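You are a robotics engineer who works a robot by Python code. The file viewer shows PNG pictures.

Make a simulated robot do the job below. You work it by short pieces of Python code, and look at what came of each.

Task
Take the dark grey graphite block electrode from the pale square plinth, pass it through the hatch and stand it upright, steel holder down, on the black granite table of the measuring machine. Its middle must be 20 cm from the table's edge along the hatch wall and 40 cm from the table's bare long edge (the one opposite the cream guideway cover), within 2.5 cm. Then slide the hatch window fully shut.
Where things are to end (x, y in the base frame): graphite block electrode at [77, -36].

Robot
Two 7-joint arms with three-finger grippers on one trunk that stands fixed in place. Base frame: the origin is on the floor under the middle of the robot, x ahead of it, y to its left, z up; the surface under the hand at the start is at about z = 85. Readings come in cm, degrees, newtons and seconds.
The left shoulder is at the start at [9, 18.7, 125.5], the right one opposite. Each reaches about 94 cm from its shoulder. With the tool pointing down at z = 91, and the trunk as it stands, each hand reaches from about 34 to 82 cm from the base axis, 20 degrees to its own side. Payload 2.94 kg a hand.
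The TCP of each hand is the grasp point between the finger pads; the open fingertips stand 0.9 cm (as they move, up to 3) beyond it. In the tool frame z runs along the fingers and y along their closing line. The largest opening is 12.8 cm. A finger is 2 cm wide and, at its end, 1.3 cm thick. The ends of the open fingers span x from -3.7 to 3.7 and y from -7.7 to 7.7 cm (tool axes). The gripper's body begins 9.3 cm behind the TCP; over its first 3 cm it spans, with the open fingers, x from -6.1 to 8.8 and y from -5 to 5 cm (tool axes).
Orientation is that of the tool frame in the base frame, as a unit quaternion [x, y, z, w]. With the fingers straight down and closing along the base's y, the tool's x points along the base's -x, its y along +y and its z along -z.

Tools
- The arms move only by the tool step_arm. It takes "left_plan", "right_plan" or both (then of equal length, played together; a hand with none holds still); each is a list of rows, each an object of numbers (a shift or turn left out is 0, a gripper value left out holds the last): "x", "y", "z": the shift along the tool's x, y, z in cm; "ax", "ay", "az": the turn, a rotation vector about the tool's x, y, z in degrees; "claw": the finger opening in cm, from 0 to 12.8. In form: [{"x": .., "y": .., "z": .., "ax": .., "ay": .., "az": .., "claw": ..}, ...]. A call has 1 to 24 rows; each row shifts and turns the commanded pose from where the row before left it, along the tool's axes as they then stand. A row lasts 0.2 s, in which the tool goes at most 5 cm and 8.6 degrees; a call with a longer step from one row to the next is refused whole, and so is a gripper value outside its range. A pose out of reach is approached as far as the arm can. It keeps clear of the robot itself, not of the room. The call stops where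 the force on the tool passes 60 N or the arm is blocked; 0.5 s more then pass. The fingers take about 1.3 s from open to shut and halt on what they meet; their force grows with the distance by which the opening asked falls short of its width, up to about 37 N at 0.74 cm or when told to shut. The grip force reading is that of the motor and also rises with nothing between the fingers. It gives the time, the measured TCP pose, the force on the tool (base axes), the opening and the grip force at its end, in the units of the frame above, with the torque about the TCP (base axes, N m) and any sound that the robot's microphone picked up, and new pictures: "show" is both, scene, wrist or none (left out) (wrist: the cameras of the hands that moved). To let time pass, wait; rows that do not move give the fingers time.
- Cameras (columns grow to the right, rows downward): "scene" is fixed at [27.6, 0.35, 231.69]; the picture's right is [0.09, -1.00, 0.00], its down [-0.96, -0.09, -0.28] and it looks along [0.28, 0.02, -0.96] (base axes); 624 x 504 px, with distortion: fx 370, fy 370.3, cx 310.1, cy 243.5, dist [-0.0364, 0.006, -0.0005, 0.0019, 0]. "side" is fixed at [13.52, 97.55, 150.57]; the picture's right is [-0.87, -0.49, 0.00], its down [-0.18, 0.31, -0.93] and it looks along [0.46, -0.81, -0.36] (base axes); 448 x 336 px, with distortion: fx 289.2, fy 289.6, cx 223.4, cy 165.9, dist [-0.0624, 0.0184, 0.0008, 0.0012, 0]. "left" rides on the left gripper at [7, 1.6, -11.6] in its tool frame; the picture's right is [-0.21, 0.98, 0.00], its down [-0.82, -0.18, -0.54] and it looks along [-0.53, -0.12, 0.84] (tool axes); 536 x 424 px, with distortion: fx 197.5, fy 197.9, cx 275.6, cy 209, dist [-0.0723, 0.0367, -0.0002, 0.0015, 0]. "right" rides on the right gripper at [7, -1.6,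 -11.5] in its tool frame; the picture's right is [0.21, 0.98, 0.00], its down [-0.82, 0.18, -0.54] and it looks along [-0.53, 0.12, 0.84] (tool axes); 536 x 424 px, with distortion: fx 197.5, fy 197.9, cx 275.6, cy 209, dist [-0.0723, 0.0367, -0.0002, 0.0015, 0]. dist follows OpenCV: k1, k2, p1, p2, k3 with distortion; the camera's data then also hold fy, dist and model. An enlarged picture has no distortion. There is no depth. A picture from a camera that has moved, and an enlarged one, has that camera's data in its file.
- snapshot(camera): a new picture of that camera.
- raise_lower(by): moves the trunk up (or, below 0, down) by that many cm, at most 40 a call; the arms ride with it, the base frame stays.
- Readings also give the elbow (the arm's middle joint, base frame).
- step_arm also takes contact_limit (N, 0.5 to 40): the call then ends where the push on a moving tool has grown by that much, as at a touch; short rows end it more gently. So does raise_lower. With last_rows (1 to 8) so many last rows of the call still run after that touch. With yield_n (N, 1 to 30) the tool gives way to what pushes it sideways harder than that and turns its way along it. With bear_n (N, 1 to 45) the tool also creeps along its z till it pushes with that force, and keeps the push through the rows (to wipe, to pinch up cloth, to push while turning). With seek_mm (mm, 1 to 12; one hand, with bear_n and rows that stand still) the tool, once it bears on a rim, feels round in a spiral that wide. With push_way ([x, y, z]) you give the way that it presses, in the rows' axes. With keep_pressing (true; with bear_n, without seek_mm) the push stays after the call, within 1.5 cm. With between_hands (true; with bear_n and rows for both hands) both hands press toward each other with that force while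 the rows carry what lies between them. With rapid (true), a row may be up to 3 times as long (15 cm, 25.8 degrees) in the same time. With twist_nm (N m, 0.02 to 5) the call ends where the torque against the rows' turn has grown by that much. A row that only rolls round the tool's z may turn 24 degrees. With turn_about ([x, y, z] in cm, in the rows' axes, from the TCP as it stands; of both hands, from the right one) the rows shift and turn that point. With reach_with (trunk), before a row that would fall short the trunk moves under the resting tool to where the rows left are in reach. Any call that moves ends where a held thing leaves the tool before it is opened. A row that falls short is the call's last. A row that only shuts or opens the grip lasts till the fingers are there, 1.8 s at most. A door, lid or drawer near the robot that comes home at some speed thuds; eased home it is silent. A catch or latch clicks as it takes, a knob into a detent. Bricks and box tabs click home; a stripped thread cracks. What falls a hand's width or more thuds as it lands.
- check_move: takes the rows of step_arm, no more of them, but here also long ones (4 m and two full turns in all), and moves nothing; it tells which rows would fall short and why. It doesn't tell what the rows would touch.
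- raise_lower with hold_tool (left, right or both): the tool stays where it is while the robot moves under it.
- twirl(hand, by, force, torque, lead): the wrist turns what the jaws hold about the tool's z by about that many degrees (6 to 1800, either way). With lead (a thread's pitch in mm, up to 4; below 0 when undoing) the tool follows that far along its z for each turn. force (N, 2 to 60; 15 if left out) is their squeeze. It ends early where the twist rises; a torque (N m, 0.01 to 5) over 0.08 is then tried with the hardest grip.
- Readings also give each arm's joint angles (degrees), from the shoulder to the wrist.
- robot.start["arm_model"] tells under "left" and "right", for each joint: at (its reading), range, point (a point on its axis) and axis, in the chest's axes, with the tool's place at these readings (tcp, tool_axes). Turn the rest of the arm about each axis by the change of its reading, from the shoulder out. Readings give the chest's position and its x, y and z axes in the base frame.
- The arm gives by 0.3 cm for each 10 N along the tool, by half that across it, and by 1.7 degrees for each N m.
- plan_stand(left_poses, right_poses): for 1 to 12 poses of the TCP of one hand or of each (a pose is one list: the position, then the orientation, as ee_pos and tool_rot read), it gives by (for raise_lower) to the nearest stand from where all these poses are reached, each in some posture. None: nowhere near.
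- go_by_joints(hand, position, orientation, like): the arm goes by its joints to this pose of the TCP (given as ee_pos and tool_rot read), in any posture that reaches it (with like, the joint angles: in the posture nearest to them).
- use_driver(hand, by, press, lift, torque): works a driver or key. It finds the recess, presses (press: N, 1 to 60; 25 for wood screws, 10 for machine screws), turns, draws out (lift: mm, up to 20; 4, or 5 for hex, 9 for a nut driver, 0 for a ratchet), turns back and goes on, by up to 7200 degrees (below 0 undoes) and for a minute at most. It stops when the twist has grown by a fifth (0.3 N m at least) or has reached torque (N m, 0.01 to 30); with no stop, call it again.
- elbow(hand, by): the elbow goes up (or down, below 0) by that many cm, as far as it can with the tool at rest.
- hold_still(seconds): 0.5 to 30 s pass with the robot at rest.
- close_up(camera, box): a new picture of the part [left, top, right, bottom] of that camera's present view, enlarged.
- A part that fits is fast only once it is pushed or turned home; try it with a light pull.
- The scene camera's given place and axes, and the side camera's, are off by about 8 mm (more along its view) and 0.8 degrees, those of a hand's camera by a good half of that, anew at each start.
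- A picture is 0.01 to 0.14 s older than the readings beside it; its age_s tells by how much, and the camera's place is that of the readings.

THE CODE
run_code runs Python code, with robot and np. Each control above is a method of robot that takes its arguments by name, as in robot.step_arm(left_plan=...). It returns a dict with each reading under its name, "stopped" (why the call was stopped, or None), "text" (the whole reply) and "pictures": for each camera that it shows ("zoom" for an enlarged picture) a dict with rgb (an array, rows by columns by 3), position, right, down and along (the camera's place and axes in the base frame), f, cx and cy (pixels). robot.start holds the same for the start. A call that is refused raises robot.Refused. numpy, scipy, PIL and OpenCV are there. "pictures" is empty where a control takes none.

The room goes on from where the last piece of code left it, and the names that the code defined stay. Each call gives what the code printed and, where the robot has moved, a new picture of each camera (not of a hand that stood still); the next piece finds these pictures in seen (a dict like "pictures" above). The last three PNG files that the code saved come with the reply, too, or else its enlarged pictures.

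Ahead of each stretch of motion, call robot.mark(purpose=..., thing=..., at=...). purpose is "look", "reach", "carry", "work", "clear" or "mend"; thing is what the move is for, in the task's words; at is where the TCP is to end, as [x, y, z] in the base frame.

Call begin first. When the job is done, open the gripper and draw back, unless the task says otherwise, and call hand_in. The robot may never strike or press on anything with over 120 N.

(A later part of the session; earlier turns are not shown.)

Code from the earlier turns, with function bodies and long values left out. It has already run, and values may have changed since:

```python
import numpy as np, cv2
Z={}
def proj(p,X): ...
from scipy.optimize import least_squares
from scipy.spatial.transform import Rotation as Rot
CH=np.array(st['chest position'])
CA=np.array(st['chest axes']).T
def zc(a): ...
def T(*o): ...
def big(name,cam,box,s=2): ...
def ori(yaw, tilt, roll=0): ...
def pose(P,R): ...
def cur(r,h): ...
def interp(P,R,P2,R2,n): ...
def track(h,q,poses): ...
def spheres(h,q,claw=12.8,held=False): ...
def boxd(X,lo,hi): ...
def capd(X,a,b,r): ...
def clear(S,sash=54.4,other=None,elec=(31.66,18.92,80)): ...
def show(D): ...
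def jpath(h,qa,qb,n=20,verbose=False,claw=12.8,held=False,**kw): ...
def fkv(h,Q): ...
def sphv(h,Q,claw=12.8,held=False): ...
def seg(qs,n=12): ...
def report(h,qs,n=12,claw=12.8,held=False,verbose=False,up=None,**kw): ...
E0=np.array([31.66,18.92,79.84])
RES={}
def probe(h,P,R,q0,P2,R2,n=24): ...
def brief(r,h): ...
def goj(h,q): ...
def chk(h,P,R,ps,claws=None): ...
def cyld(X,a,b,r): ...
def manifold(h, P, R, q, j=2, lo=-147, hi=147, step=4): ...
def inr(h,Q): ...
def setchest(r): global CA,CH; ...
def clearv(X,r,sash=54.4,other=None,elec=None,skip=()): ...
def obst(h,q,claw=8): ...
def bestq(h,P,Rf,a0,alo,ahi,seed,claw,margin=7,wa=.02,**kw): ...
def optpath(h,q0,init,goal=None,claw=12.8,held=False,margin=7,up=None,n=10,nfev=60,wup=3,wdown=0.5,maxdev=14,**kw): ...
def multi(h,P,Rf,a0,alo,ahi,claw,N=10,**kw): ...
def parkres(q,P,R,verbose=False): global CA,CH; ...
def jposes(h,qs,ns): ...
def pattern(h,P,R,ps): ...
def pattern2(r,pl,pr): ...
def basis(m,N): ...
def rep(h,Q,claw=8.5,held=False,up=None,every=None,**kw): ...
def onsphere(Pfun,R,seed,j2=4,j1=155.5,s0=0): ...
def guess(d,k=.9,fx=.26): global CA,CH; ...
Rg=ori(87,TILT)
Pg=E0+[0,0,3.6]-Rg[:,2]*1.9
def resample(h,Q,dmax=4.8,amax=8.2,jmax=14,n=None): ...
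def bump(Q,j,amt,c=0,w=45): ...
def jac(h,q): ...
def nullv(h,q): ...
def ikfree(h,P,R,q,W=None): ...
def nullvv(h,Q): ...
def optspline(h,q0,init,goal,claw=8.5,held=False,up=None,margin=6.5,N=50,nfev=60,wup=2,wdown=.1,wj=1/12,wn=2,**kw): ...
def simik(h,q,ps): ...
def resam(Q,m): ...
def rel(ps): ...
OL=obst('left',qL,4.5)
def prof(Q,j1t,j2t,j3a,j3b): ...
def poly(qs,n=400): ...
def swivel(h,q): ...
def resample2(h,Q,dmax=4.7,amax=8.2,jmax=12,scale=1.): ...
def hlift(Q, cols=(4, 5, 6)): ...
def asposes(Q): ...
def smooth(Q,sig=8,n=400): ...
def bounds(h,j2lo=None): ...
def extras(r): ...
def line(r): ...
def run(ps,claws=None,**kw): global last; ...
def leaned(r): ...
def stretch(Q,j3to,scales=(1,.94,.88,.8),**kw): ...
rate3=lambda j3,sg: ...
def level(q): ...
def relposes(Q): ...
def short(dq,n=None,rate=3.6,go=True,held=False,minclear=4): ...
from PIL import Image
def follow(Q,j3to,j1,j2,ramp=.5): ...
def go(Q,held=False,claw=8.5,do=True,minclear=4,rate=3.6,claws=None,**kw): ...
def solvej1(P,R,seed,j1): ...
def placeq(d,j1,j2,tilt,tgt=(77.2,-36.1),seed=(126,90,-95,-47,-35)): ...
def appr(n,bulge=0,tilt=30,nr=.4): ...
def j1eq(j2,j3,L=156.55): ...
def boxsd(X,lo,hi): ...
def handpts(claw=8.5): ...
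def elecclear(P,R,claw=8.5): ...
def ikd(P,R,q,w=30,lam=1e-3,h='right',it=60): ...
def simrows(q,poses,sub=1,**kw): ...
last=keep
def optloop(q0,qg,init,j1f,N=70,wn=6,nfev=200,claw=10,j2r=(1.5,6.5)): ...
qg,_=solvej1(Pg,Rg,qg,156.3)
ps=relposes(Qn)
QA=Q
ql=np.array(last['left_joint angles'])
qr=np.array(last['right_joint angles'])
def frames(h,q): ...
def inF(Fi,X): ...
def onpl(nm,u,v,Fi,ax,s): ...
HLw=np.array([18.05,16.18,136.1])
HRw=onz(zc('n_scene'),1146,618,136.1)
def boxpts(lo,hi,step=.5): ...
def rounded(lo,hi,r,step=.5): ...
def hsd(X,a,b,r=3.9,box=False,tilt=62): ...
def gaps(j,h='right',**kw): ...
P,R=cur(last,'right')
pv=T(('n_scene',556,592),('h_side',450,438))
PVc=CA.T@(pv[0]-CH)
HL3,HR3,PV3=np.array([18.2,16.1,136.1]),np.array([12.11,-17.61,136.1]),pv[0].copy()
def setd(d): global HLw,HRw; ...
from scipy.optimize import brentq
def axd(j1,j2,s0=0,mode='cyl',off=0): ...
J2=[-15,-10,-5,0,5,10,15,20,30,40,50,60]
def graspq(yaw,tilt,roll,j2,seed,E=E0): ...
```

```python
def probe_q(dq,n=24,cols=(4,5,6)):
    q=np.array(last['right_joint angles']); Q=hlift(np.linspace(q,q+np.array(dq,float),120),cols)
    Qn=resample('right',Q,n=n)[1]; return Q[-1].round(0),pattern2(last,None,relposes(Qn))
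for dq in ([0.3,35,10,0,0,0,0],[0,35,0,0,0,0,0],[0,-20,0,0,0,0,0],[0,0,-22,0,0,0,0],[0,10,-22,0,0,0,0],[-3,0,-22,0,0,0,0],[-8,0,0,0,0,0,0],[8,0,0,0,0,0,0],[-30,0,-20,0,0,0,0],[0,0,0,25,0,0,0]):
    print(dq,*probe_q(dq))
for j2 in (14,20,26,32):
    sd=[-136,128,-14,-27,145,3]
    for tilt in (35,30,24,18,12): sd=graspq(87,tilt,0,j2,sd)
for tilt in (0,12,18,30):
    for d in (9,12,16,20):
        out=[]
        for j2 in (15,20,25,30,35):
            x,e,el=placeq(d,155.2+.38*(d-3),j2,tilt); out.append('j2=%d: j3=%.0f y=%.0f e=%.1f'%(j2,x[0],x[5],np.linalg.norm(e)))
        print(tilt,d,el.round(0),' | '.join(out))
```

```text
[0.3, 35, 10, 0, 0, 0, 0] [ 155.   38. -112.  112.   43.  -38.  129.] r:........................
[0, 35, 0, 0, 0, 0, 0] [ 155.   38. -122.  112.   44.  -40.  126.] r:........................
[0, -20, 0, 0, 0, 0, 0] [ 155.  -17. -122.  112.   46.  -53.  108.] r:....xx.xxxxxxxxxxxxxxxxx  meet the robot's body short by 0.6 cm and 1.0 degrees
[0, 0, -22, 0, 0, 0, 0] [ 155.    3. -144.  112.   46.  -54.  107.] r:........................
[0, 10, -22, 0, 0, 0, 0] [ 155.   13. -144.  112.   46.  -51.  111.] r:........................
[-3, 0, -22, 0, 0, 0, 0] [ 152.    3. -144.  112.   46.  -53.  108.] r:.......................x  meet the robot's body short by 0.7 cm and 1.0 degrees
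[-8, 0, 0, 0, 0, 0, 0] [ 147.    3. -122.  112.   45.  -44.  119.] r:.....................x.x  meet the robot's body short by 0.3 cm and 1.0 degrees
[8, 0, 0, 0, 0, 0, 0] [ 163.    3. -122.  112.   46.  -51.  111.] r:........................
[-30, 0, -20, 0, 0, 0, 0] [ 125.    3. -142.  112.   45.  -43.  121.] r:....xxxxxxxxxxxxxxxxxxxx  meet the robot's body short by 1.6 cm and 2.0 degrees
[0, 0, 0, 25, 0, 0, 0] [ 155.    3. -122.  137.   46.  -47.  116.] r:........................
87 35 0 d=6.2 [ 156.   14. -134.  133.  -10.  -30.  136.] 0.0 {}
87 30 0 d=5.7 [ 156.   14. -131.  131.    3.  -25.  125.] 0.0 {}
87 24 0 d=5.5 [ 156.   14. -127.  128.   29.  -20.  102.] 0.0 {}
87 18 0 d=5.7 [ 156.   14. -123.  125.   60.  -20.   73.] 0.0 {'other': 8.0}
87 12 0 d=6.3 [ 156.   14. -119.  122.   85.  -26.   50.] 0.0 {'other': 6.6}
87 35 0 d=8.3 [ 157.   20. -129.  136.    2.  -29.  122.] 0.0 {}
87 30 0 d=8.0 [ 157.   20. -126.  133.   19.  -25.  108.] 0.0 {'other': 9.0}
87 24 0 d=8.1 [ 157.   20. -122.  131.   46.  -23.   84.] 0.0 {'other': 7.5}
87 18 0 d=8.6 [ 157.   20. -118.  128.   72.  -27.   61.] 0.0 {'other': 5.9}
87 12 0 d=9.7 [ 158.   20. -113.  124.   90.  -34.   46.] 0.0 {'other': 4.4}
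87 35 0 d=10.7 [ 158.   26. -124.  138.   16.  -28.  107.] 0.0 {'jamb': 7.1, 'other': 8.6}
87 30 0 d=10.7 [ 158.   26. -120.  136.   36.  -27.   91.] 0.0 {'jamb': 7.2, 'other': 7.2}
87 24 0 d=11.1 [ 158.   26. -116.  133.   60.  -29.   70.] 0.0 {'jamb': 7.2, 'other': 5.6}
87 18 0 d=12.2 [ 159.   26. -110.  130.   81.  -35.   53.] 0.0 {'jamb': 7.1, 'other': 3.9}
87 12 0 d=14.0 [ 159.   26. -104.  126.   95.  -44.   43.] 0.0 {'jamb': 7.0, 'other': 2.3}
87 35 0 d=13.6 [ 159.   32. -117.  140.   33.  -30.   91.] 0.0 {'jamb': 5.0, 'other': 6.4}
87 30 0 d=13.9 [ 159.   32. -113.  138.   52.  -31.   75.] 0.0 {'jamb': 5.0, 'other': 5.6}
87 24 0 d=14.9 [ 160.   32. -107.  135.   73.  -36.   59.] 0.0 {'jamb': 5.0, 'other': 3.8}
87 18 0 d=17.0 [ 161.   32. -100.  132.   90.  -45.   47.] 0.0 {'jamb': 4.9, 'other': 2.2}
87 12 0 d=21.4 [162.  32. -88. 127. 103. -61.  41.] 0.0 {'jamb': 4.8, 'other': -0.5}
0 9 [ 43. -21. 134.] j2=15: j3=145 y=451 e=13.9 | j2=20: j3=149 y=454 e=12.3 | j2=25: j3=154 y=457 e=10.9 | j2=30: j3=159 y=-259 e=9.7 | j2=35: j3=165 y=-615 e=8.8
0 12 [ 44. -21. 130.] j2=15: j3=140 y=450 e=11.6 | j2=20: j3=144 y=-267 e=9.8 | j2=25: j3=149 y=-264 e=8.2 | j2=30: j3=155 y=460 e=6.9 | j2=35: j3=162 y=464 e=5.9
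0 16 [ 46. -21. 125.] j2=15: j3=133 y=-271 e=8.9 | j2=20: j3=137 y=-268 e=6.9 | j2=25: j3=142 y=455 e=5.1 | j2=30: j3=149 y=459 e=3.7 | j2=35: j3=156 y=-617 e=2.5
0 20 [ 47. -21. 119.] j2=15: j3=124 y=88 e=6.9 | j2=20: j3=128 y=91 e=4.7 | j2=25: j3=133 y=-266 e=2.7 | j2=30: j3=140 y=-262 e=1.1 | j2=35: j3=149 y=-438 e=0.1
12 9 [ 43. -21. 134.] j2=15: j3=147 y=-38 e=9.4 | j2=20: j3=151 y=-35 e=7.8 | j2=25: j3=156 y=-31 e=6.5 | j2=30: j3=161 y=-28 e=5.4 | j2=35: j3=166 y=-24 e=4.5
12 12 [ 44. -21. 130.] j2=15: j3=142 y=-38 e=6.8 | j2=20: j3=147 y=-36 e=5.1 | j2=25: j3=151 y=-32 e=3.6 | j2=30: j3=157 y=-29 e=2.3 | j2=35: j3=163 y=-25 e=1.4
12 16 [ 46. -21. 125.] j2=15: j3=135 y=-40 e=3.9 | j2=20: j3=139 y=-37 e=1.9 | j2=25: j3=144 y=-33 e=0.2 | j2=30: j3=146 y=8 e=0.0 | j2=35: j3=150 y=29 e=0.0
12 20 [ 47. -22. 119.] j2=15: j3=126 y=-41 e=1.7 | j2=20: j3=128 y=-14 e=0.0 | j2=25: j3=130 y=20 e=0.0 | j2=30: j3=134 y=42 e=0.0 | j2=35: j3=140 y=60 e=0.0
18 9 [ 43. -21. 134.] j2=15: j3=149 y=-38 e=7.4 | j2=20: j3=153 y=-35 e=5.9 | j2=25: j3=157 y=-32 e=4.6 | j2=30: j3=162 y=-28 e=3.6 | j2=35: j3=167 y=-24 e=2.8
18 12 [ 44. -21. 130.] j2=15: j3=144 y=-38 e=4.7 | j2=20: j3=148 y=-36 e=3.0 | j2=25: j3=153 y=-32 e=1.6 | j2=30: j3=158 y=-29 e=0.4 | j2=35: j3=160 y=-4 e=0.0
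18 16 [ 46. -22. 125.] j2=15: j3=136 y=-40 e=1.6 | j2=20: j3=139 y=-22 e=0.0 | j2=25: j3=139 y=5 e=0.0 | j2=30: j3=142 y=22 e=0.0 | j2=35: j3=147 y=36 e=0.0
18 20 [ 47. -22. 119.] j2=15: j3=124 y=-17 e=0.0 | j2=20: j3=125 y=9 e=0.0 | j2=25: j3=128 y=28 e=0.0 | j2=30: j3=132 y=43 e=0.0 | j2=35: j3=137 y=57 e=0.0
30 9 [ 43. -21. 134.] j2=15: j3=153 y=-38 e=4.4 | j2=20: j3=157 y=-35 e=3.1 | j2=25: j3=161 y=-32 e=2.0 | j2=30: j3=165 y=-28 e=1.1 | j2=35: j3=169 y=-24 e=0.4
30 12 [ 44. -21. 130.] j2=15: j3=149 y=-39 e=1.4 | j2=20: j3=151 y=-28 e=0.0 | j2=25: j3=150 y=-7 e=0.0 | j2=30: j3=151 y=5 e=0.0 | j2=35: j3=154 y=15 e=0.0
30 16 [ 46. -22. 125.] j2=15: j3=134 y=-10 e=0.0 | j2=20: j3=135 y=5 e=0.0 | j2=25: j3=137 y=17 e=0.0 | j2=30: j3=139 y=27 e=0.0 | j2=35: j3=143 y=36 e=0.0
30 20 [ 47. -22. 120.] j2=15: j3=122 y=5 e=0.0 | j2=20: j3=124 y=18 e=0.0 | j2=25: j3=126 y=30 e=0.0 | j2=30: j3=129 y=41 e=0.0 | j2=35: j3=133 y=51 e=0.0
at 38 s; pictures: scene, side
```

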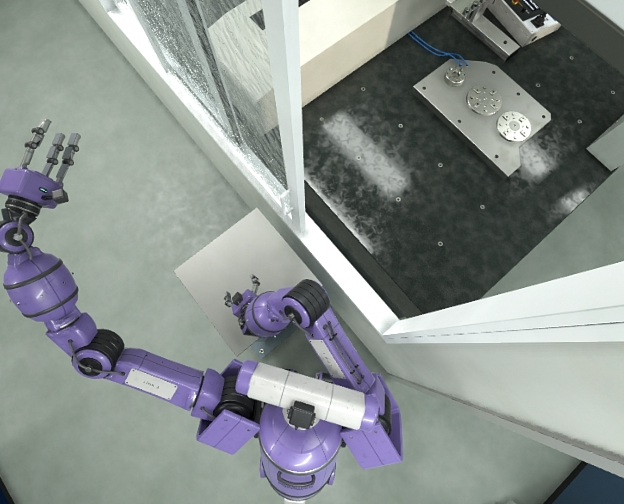

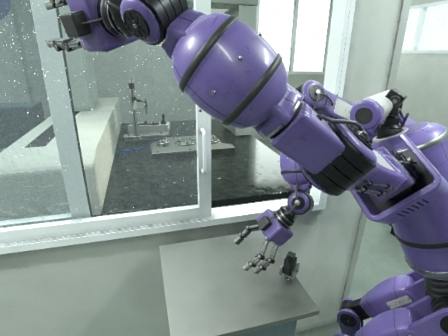

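```python
robot.mark(purpose='mend',thing='graphite block electrode',at=[float(v) for v in last['right_ee_pos']])
try:
    r=robot.elbow(hand='right',by=0.6); last=r; setchest(r); line(r); print(r['right_elbow'],r['text'][-300:])
except robot.Refused as e: print('refused',e)
```

```text
t 38.6 [44.25, 26.51, 90.73] [156.7, 1.2, -123.8, 111.6, 45.6, -45.4, 117.9] F [-0.1, -0.5, -1.0] w 10.06 | stop: None {'stops so far': 13}
[35.18, 2.24, 138.16] er_force: 0.1
right_joint angles: [156.7, 1.2, -123.8, 111.6, 45.6, -45.4, 117.9]
right_elbow: [35.18, 2.24, 138.16]
trunk travel left (down, up): [-41.1, 13.6]
chest position: [5.32, 0.02, 120.35]
chest axes: [[0.883, -0.0001, -0.4693], [0.0, 1.0, -0.0002], [0.4693, 0.0001, 0.883]]
stops so far: 13
at 39 s; pictures: scene, side
```

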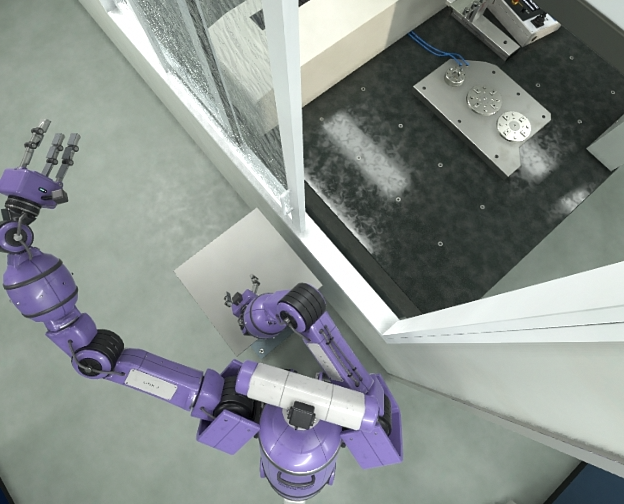

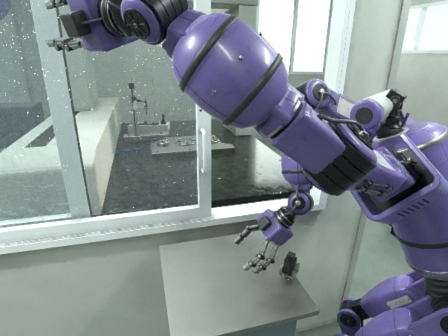

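```python
q1=np.array(last['right_joint angles'])
qg,_=solvej1(Pg,Rg,qg,156.0)
Q,c=optloop(q1,qg,QA[np.linspace(0,399,8).astype(int)[1:-1]],lambda t:156.7-.7*t,j2r=(1.2,5.3))
print(c); rep('right',Q,other=OL)
P_,R_,_=fkv('right',Q); k=int(np.argmax((np.linalg.norm(P_-Pg,axis=1)<4)&(np.arange(400)>250)))
pp,Qn=resample('right',Q[:k+1],n=13); print(simrows(q1,pp).round(1)); print([v.min().round(1) for v in elecclear(P_,R_,10)],[float(gaps(x).min()) for x in Qn])
ps=relposes(Qn); s=pattern2(last,None,ps); print(s); QA=Q
robot.mark(purpose='reach',thing='graphite block electrode',at=[float(v) for v in Pg])
if 'x' not in s:
    r=run(ps); big('g_side','side',[255,222,325,292],2)
```

```text
2.7034040082499398
len 32.0 turn 95 {'plinth': (3.0, 14), 'torso': (9.0, 6), 'other': (5.7, 6)}
[[ 156.7    2.6 -125.8  115.1   39.1  -51.6  121.4]
 [ 156.7    2.5 -127.1  118.8   33.1  -59.2  125.1]
 [ 156.6    1.9 -128.5  122.6   26.8  -66.6  128.3]
 [ 156.6    1.3 -129.9  126.5   20.   -72.9  130.7]
 [ 156.6    1.1 -131.4  130.2   12.7  -77.5  132.5]
 [ 156.6    1.4 -132.3  133.3    5.4  -79.8  134. ]
 [ 156.6    2.4 -132.8  135.7   -1.5  -79.7  135.4]
 [ 156.5    3.5 -133.3  137.1   -7.7  -77.2  136.7]
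 [ 156.4    4.5 -134.1  137.6  -13.1  -72.4  137.9]
 [ 156.4    4.9 -135.2  137.   -17.   -66.   139.1]
 [ 156.3    5.1 -136.2  135.8  -19.3  -58.8  140.5]
 [ 156.3    5.1 -136.8  134.2  -20.   -51.3  142.3]
 [ 156.3    5.1 -137.   132.3  -19.6  -43.8  144.4]]
[np.float64(1.7), np.float64(1.5)] [0.08, 0.06, 0.05, 0.04, 0.03, 0.03, 0.04, 0.04, 0.04, 0.05, 0.05, 0.06, 0.06]
r:.............
t 41.2 [33.67, 22.64, 95.36] [155.2, 5.4, -134.3, 137.3, -14.5, -70.6, 136.9] F [0.0, -1.0, 0.2] w 10.06 | stop: stopped in row 11 (right hand): the arm was blocked (arm near the robo {"right joints allow a turn about the tool's z of": [0.0, 0.0], 'stops so far': 14}
at 41 s; pictures: scene, right, side, g_side.png
```

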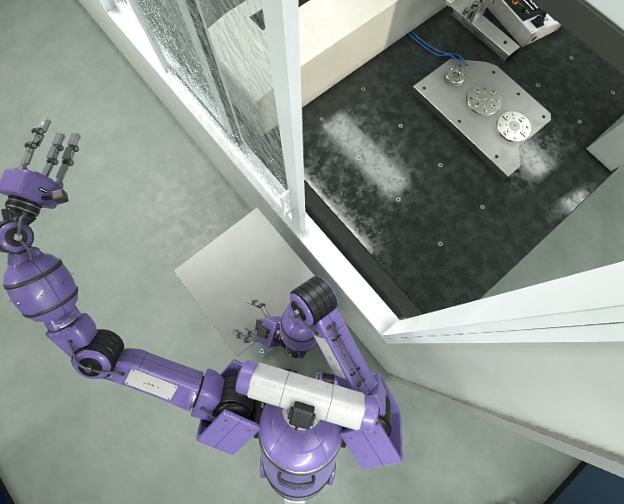

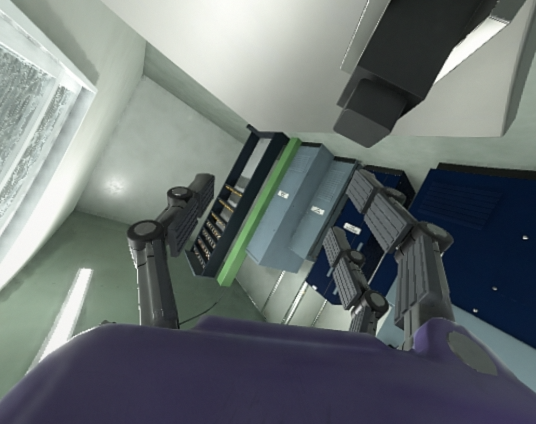

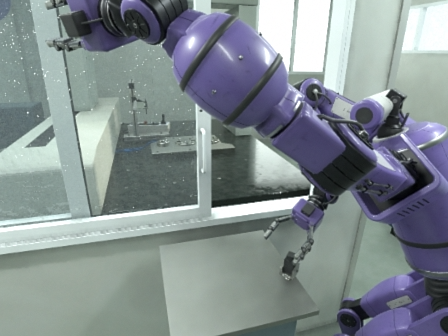

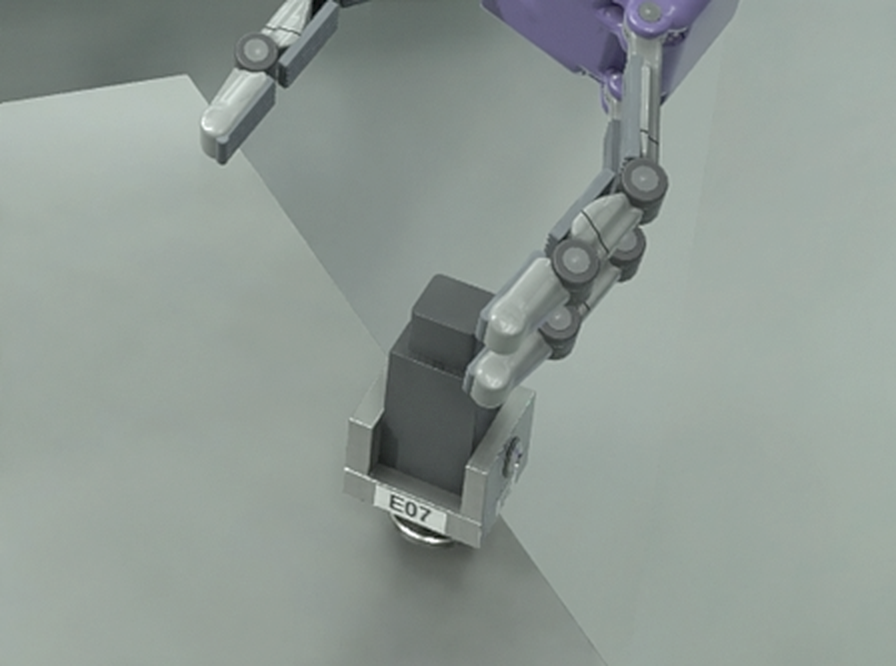

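```python
import cv2
def sethead():
    global HLw,HRw
    p=CH+CA@PVc; HLw,HRw=HL3-PV3+p,HR3-PV3+p
setchest(last); sethead()
def ebox(lo,hi): 
    c=np.array([[x,y,z] for x in(lo[0],hi[0]) for y in(lo[1],hi[1]) for z in(lo[2],hi[2])]); return [(c[i],c[j]) for i in range(8) for j in range(i) if bin(i^j).count('1')==1]
EED=ebox([-2.5,-2.5,2.06],[2.5,2.5,5.2])+ebox([-1.62,-1.62,3],[1.62,1.62,7.96])+ebox([-1.1,-1.1,7.96],[1.1,1.1,9.56])
def overlay(nm,E,RE):
    a=(255*(Z[nm]['rgb']/255.)**.7).astype(np.uint8).copy(); c=zc(nm)
    for p,q_ in EED:
        u,v=proj(c,E+RE@p),proj(c,E+RE@q_); cv2.line(a,tuple(np.round(u*16).astype(int).tolist()),tuple(np.round(v*16).astype(int).tolist()),(255,0,0),1,cv2.LINE_AA,4)
    Image.fromarray(a).save(nm+'.png')
RE0=Rot.from_euler('z',-3,degrees=True).as_matrix()
big('v_right','right',[300,0,536,187],2); overlay('v_right',E0,RE0); overlay('g_side',E0,RE0)
q1=np.array(last['right_joint angles'])
qg,_=solvej1(Pg,Rg,qg,156.8)
t=np.linspace(0,1,8)[1:-1,None]
Q,c=optloop(q1,qg,q1+(qg-q1)*t,lambda t:np.interp(t,[0,.12,1],[155.2,156.2,156.8]),j2r=(1.2,4.6))
print(c,qg.round(1)); rep('right',Q,other=OL,every=50)
P_,R_,_=fkv('right',Q); print([v[::40].round(1) for v in elecclear(P_,R_,10)])
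pp,Qn=resample('right',Q,n=9); print(simrows(q1,pp).round(1),[float(gaps(x).min()) for x in Qn])
```

```text
13.277014189780955 [ 156.8    3.6 -137.8  127.4  -18.4  -28.1  151. ]
len 18.0 turn 49 {'plinth': (3.0, 14), 'torso': (7.6, 6), 'other': (6.9, 6)}
    [ 155.    5. -134.  137.  -14.  -71.  137.] [34. 23. 95.] [ 0.32  0.83 -0.47]  {}
    [ 156.    3. -134.  140.  -17.  -72.  135.] [31. 22. 95.] [ 0.26  0.84 -0.48]  {'other': 7.5}
    [ 156.    5. -139.  139.  -24.  -66.  135.] [31. 20. 93.] [ 0.18  0.82 -0.54]  {}
    [ 156.    5. -138.  138.  -25.  -62.  137.] [30. 20. 92.] [ 0.14  0.8  -0.58]  {}
    [ 156.    5. -137.  135.  -25.  -55.  140.] [30. 22. 92.] [ 0.1   0.78 -0.62]  {'plinth': 6.8}
    [ 157.    5. -136.  131.  -25.  -45.  144.] [30. 22. 90.] [ 0.06  0.72 -0.69]  {'plinth': 5.5}
    [ 157.    4. -135.  127.  -23.  -35.  147.] [31. 22. 88.] [ 0.03  0.63 -0.78]  {'plinth': 4.0}
    [ 157.    4. -137.  127.  -24.  -31.  147.] [31. 20. 86.] [ 0.01  0.57 -0.82]  {'plinth': 3.2}
    [ 157.    4. -138.  127.  -18.  -28.  151.] [32. 18. 85.] [ 0.03  0.5  -0.87]  {'plinth': 3.0}
[array([2.2, 3.6, 2.9, 3. , 3.2, 3.2, 2.8, 2.3, 2. , 1.7]), array([9.9, 9.9, 8.4, 7.5, 6.9, 6.4, 5.4, 4.1, 3. , 2.2])]
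[[ 155.9    3.4 -133.1  140.   -14.5  -73.3  134.9]
 [ 156.2    4.1 -136.9  139.9  -20.8  -69.2  134.7]
 [ 156.3    4.7 -138.7  138.5  -24.7  -62.7  136.3]
 [ 156.4    4.6 -136.7  134.3  -25.1  -53.3  140.4]
 [ 156.5    4.6 -135.8  130.7  -24.7  -44.6  143.9]
 [ 156.6    4.5 -135.4  128.2  -23.5  -37.3  146.7]
 [ 156.7    4.3 -136.5  127.   -23.4  -31.6  147.8]
 [ 156.8    3.8 -138.1  128.   -21.8  -30.4  148.4]
 [ 156.8    3.6 -137.8  127.4  -18.4  -28.1  151.1]] [0.31, 0.21, 0.17, 0.15, 0.14, 0.13, 0.1, 0.07, 0.06]
at 41 s; pictures: v_right.png, g_side.png
```

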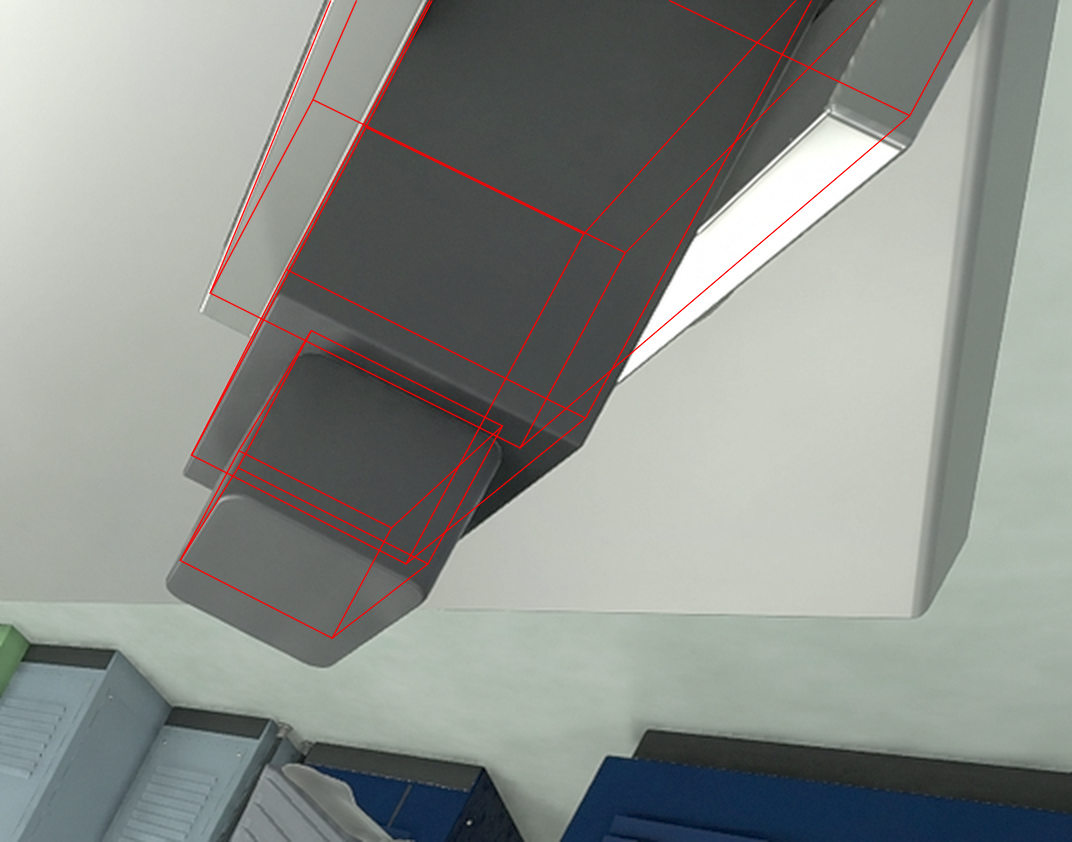

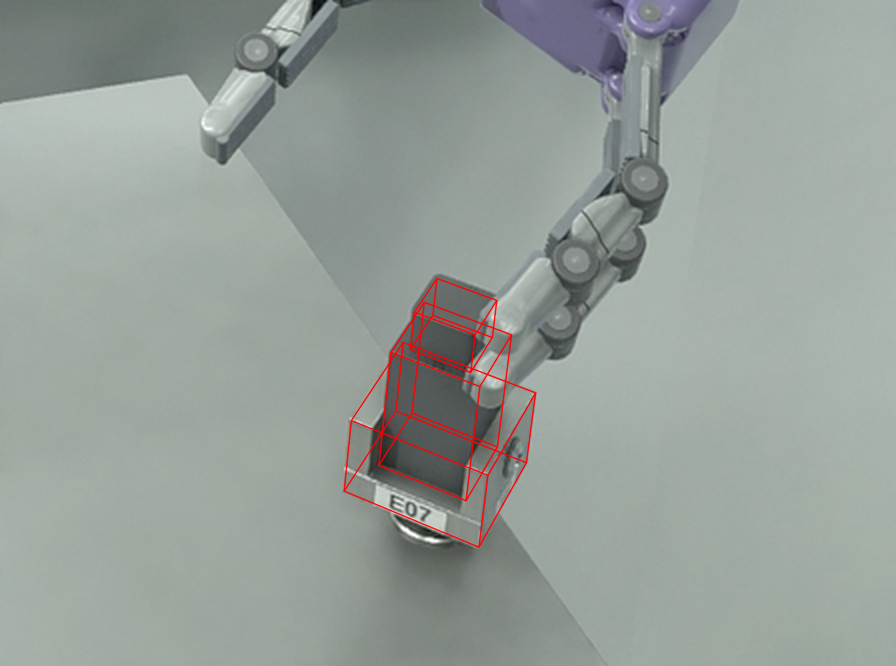

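```python
def blendto(ps,Pe,Re):
    dP=Pe-ps[-1][0]; rv=Rot.from_matrix(Re@ps[-1][1].T).as_rotvec(); n=len(ps)
    return [(p+dP*(i+1)/n,Rot.from_rotvec(rv*(i+1)/n).as_matrix()@r_) for i,(p,r_) in enumerate(ps)]
ps=blendto(relposes(Qn),Pg+[0,0,.05],Rg); s=pattern2(last,None,ps); print(s)
if 'x' not in s:
    r=run(ps); big('g_side','side',[255,222,325,292],2); overlay('g_side',E0,RE0)
    P,R=cur(last,'right'); print(P-Pg,Rot.from_matrix(R@Rg.T).as_rotvec(degrees=True))
```

```text
r:.........
t 43.4 [31.75, 18.14, 84.95] [155.0, 5.4, -136.6, 127.7, -14.3, -27.8, 145.4] F [0.7, 0.0, -0.3] w 10.06 | stop: None {"right joints allow a turn about the tool's z of": [0.0, -10.0], 'stops so far': 14}
[ 0.14  0.17 -0.14] [ 0.17 -0.13 -0.3 ]
at 43 s; pictures: scene, right, side, g_side.png
```

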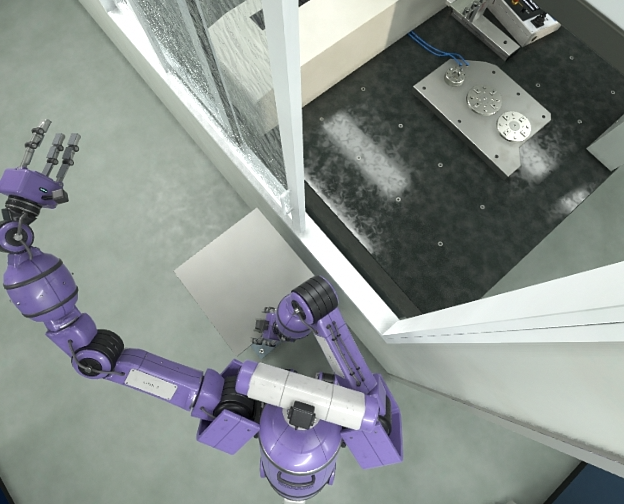

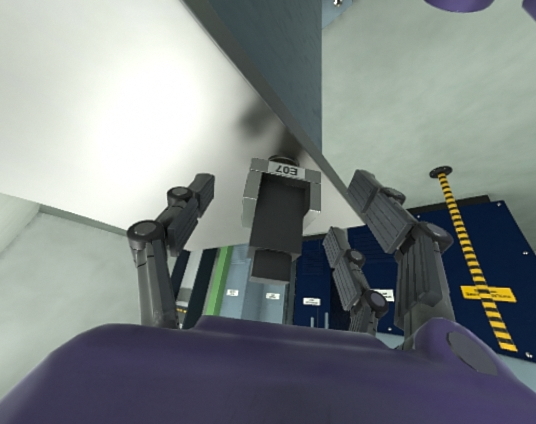

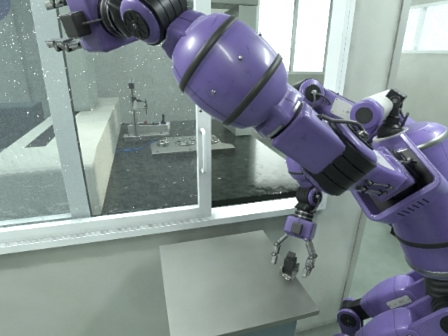

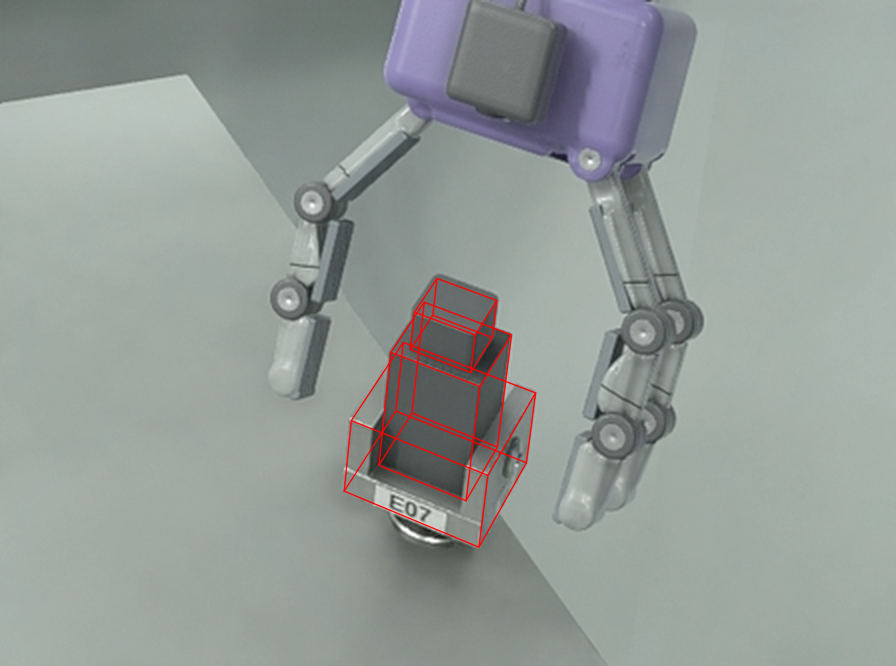

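```python
r=robot.step_arm(right_plan=[{'claw':5.8},{'claw':3.8}]); last=r; setchest(r); line(r); print(r['right_finger_force'],r['right_ft_torque'])
big('g_side','side',[255,222,325,292],2); overlay('g_side',E0,RE0)
big('g_right','right',[190,130,390,290],2); overlay('g_right',E0,RE0)
```

```text
t 44.8 [31.73, 18.12, 84.97] [155.1, 5.4, -136.6, 127.7, -14.2, -27.8, 145.4] F [-0.1, 0.1, -0.2] w 5.07 | stop: None {'left_mean force': [0.05, -0.23, 0.07], 'right_mean force': [0.03, -0.08, -0.21], "right joints allow a turn about the tool's z of": [0.0, -10.0], 'stops so far': 14}
36.7 [0.0, -0.02, -0.02]
at 45 s; pictures: scene, right, side, g_side.png, g_right.png
```

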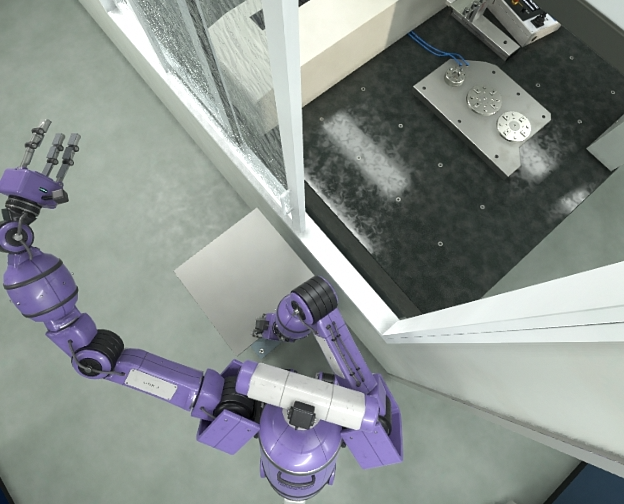

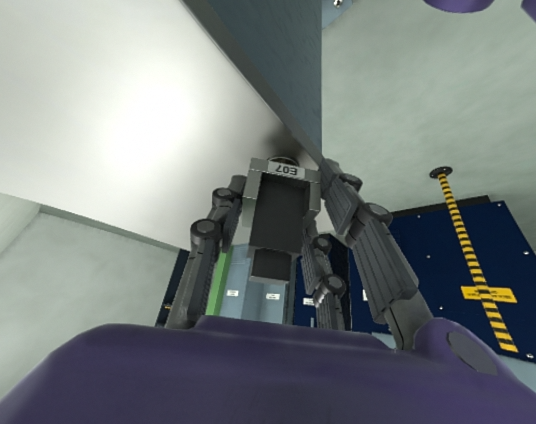

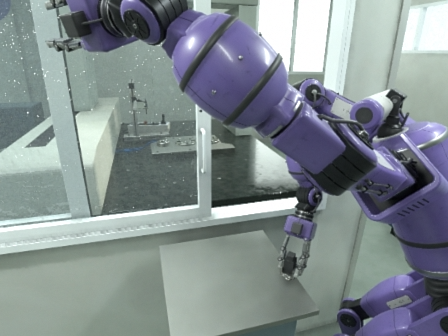

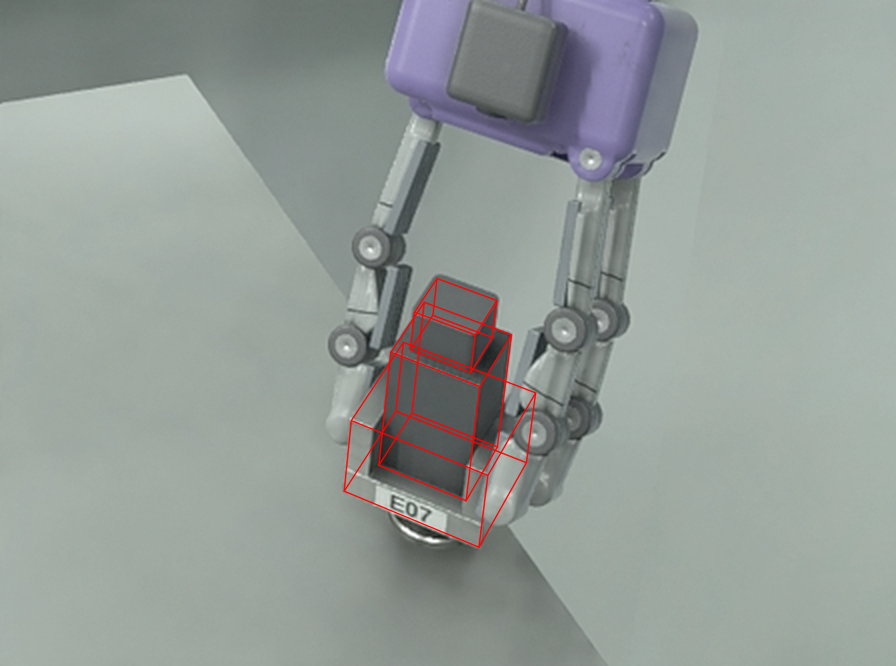

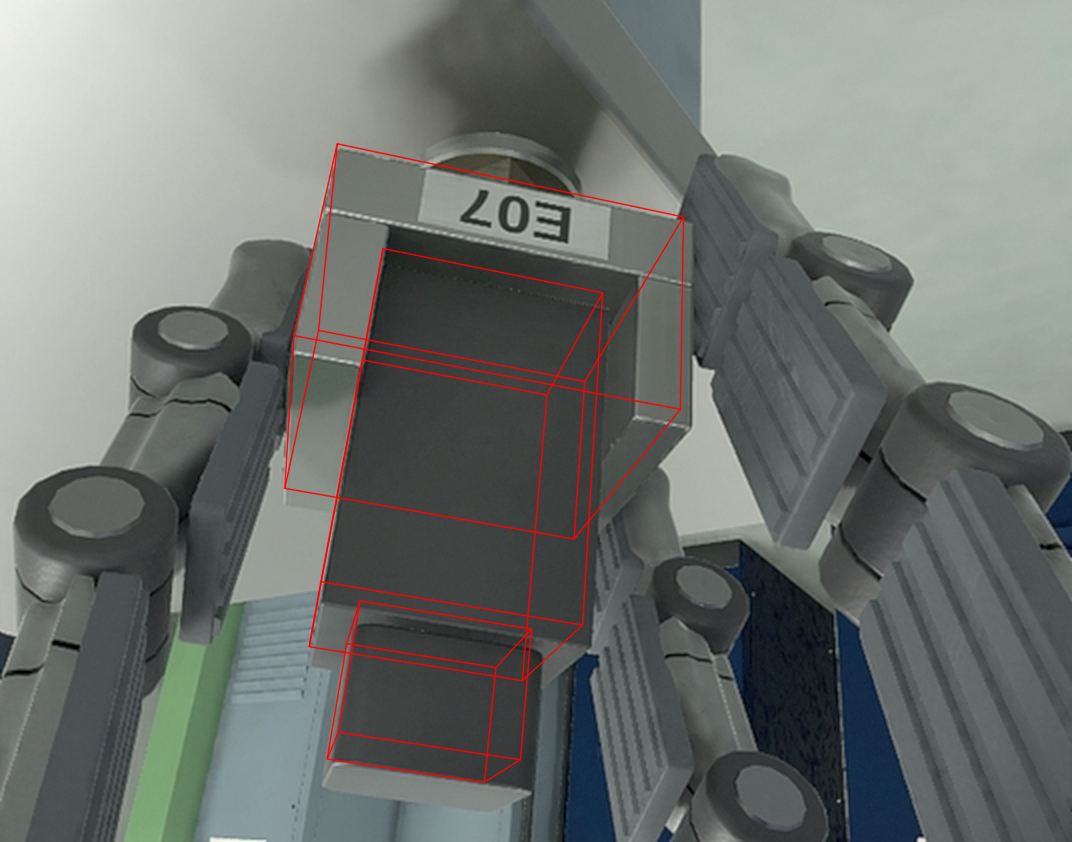

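```python
P,R=cur(last,'right'); Eh=R.T@(E0-P); REh=R.T@RE0; up=REh[:,2]; print(Eh,up); Z['ref_right']=Z['g_right']; Pgrip,Rgrip=P.copy(),R.copy()
big('k_side','side',[300,225,448,336],2)
a=Image.fromarray(robot.start['pictures']['side']['rgb']).crop((300,225,448,336)).resize((592,444),Image.LANCZOS); b=Image.fromarray(seen['side']['rgb']).crop((300,225,448,336)).resize((592,444),Image.LANCZOS)
Image.fromarray(np.hstack([np.array(a),np.array(b)])).save('/tmp/kcmp.png')
big('k_scene','scene',[240,330,340,410],2)
for key in ('c3','c4'):
    v=RES[key]; Qc=v[0] if isinstance(v,tuple) else v; print(key); rep('right',Qc,5,True,up,every=30,other=OL)
```

```text
[1.88 0.12 4.84] [-0.5  -0.   -0.87]
c3
len 190.0 turn 178 {'sash': (5.7, 19), 'plinth': (2.5, 19), 'head': (8.4, 1), 'other': (6.9, 6)}
    [ 156.    7. -124.  117.   24.  -16.  111.] [32. 27. 89.] [ 0.03  0.5  -0.87] tilt 0 {'plinth': 2.5, 'other': 7.2}
    [ 156.    6. -118.  106.   54.  -23.   96.] [39. 33. 93.] [ 0.23  0.51 -0.83] tilt 4 {'plinth': 6.7, 'other': 7.1}
    [ 156.    6. -111.   93.   77.  -35.   82.] [ 46.  38. 100.] [ 0.41  0.45 -0.8 ] tilt 8 {}
    [ 156.    6. -101.   79.   90.  -50.   70.] [ 49.  41. 109.] [ 0.49  0.36 -0.79] tilt 9 {}
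    [156.   6. -88.  68.  94. -65.  62.] [ 49.  42. 119.] [ 0.5   0.34 -0.8 ] tilt 7 {}
    [156.   6. -71.  60.  87. -79.  57.] [ 48.  42. 130.] [ 0.52  0.36 -0.78] tilt 9 {}
    [156.   6. -51.  56.  71. -90.  51.] [ 48.  40. 141.] [ 0.59  0.41 -0.69] tilt 16 {}
    [156.   5. -30.  56.  48. -98.  41.] [ 49.  35. 153.] [ 0.71  0.46 -0.53] tilt 28 {}
    [ 156.    4.   -8.   58.   20. -102.   26.] [ 51.  26. 165.] [ 0.85  0.44 -0.3 ] tilt 43 {}
    [ 156.    4.   15.   63.  -11. -104.    9.] [ 55.  11. 173.] [ 0.95  0.26 -0.15] tilt 51 {}
    [ 156.    3.   39.   67.  -42. -104.   -7.] [ 61.  -7. 170.] [ 0.96  0.03 -0.26] tilt 45 {}
    [ 156.    3.   64.   69.  -68. -103.  -19.] [ 66. -19. 158.] [ 0.82 -0.08 -0.57] tilt 26 {}
    [156.   3.  90.  74. -90. -93. -28.] [ 70. -26. 142.] [ 0.6  -0.09 -0.79] tilt 9 {}
    [ 156.    4.  117.   84. -103.  -67.  -30.] [ 73. -32. 124.] [ 0.49 -0.16 -0.86] tilt 2 {}
    [ 156.    4.  125.   88. -105.  -55.  -30.] [ 73. -33. 118.] [ 0.48 -0.23 -0.85] tilt 2 {}
c4
len 286.0 turn 630 {'jamb': (6.8, 8), 'lintel': (-8.2, 19), 'plinth': (2.4, 19), 'head': (7.4, 1), 'other': (2.1, 19)}
    [ 156.    7. -124.  117.   24.  -16.  111.] [32. 27. 89.] [ 0.03  0.5  -0.87] tilt 0 {'plinth': 2.5, 'other': 7.2}
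    [ 155.    4. -124.  112.   13.  -70.  112.] [ 49.  33. 103.] [ 0.72  0.65 -0.24] tilt 54 {'other': 6.9}
    [ 155.    4. -106.   88.   31.  -85.  116.] [ 57.  37. 123.] [0.96 0.27 0.07] tilt 64 {}
    [155.   5. -83.  64.  54. -80. 104.] [ 59.  40. 132.] [ 0.92  0.19 -0.33] tilt 42 {}
    [155.   5. -61.  54.  70. -66.  75.] [ 52.  46. 142.] [ 0.61  0.62 -0.49] tilt 36 {}
    [155.   6. -41.  52.  79. -50.  50.] [ 41.  50. 158.] [ 0.25  0.95 -0.19] tilt 54 {'other': 2.4}
    [156.   6. -26.  56.  79. -34.  52.] [ 32.  45. 173.] [-0.01  0.97  0.25] tilt 80 {}
    [156.   5. -13.  61.  68. -20.  70.] [ 26.  35. 186.] [-0.15  0.76  0.63] tilt 106 {}
    [156.   4.   4.  66.  43.  -9.  72.] [ 25.  18. 197.] [-0.17  0.39  0.9 ] tilt 126 {}
    [156.   3.  28.  68.   1.  -4.  42.] [ 32.  -4. 201.] [-0.05 -0.05  1.  ] tilt 153 {}
    [156.   3.  53.  70. -44.  -8.   9.] [ 48. -23. 195.] [ 0.27 -0.4   0.88] tilt 133 {'jamb': 6.8, 'lintel': -5.1}
    [156.   2.  75.  74. -78. -23.  13.] [ 64. -37. 177.] [ 0.63 -0.65  0.43] tilt 92 {}
    [156.   2.  92.  80. -96. -46.  41.] [ 72. -42. 152.] [ 0.72 -0.63 -0.27] tilt 63 {}
    [ 156.    3.  116.   86. -103.  -57.    6.] [ 73. -36. 126.] [ 0.55 -0.33 -0.77] tilt 21 {}
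    [ 156.    4.  125.   88. -105.  -55.  -30.] [ 73. -33. 118.] [ 0.48 -0.23 -0.85] tilt 2 {}
at 45 s; pictures: k_side.png, kcmp.png, k_scene.png
```

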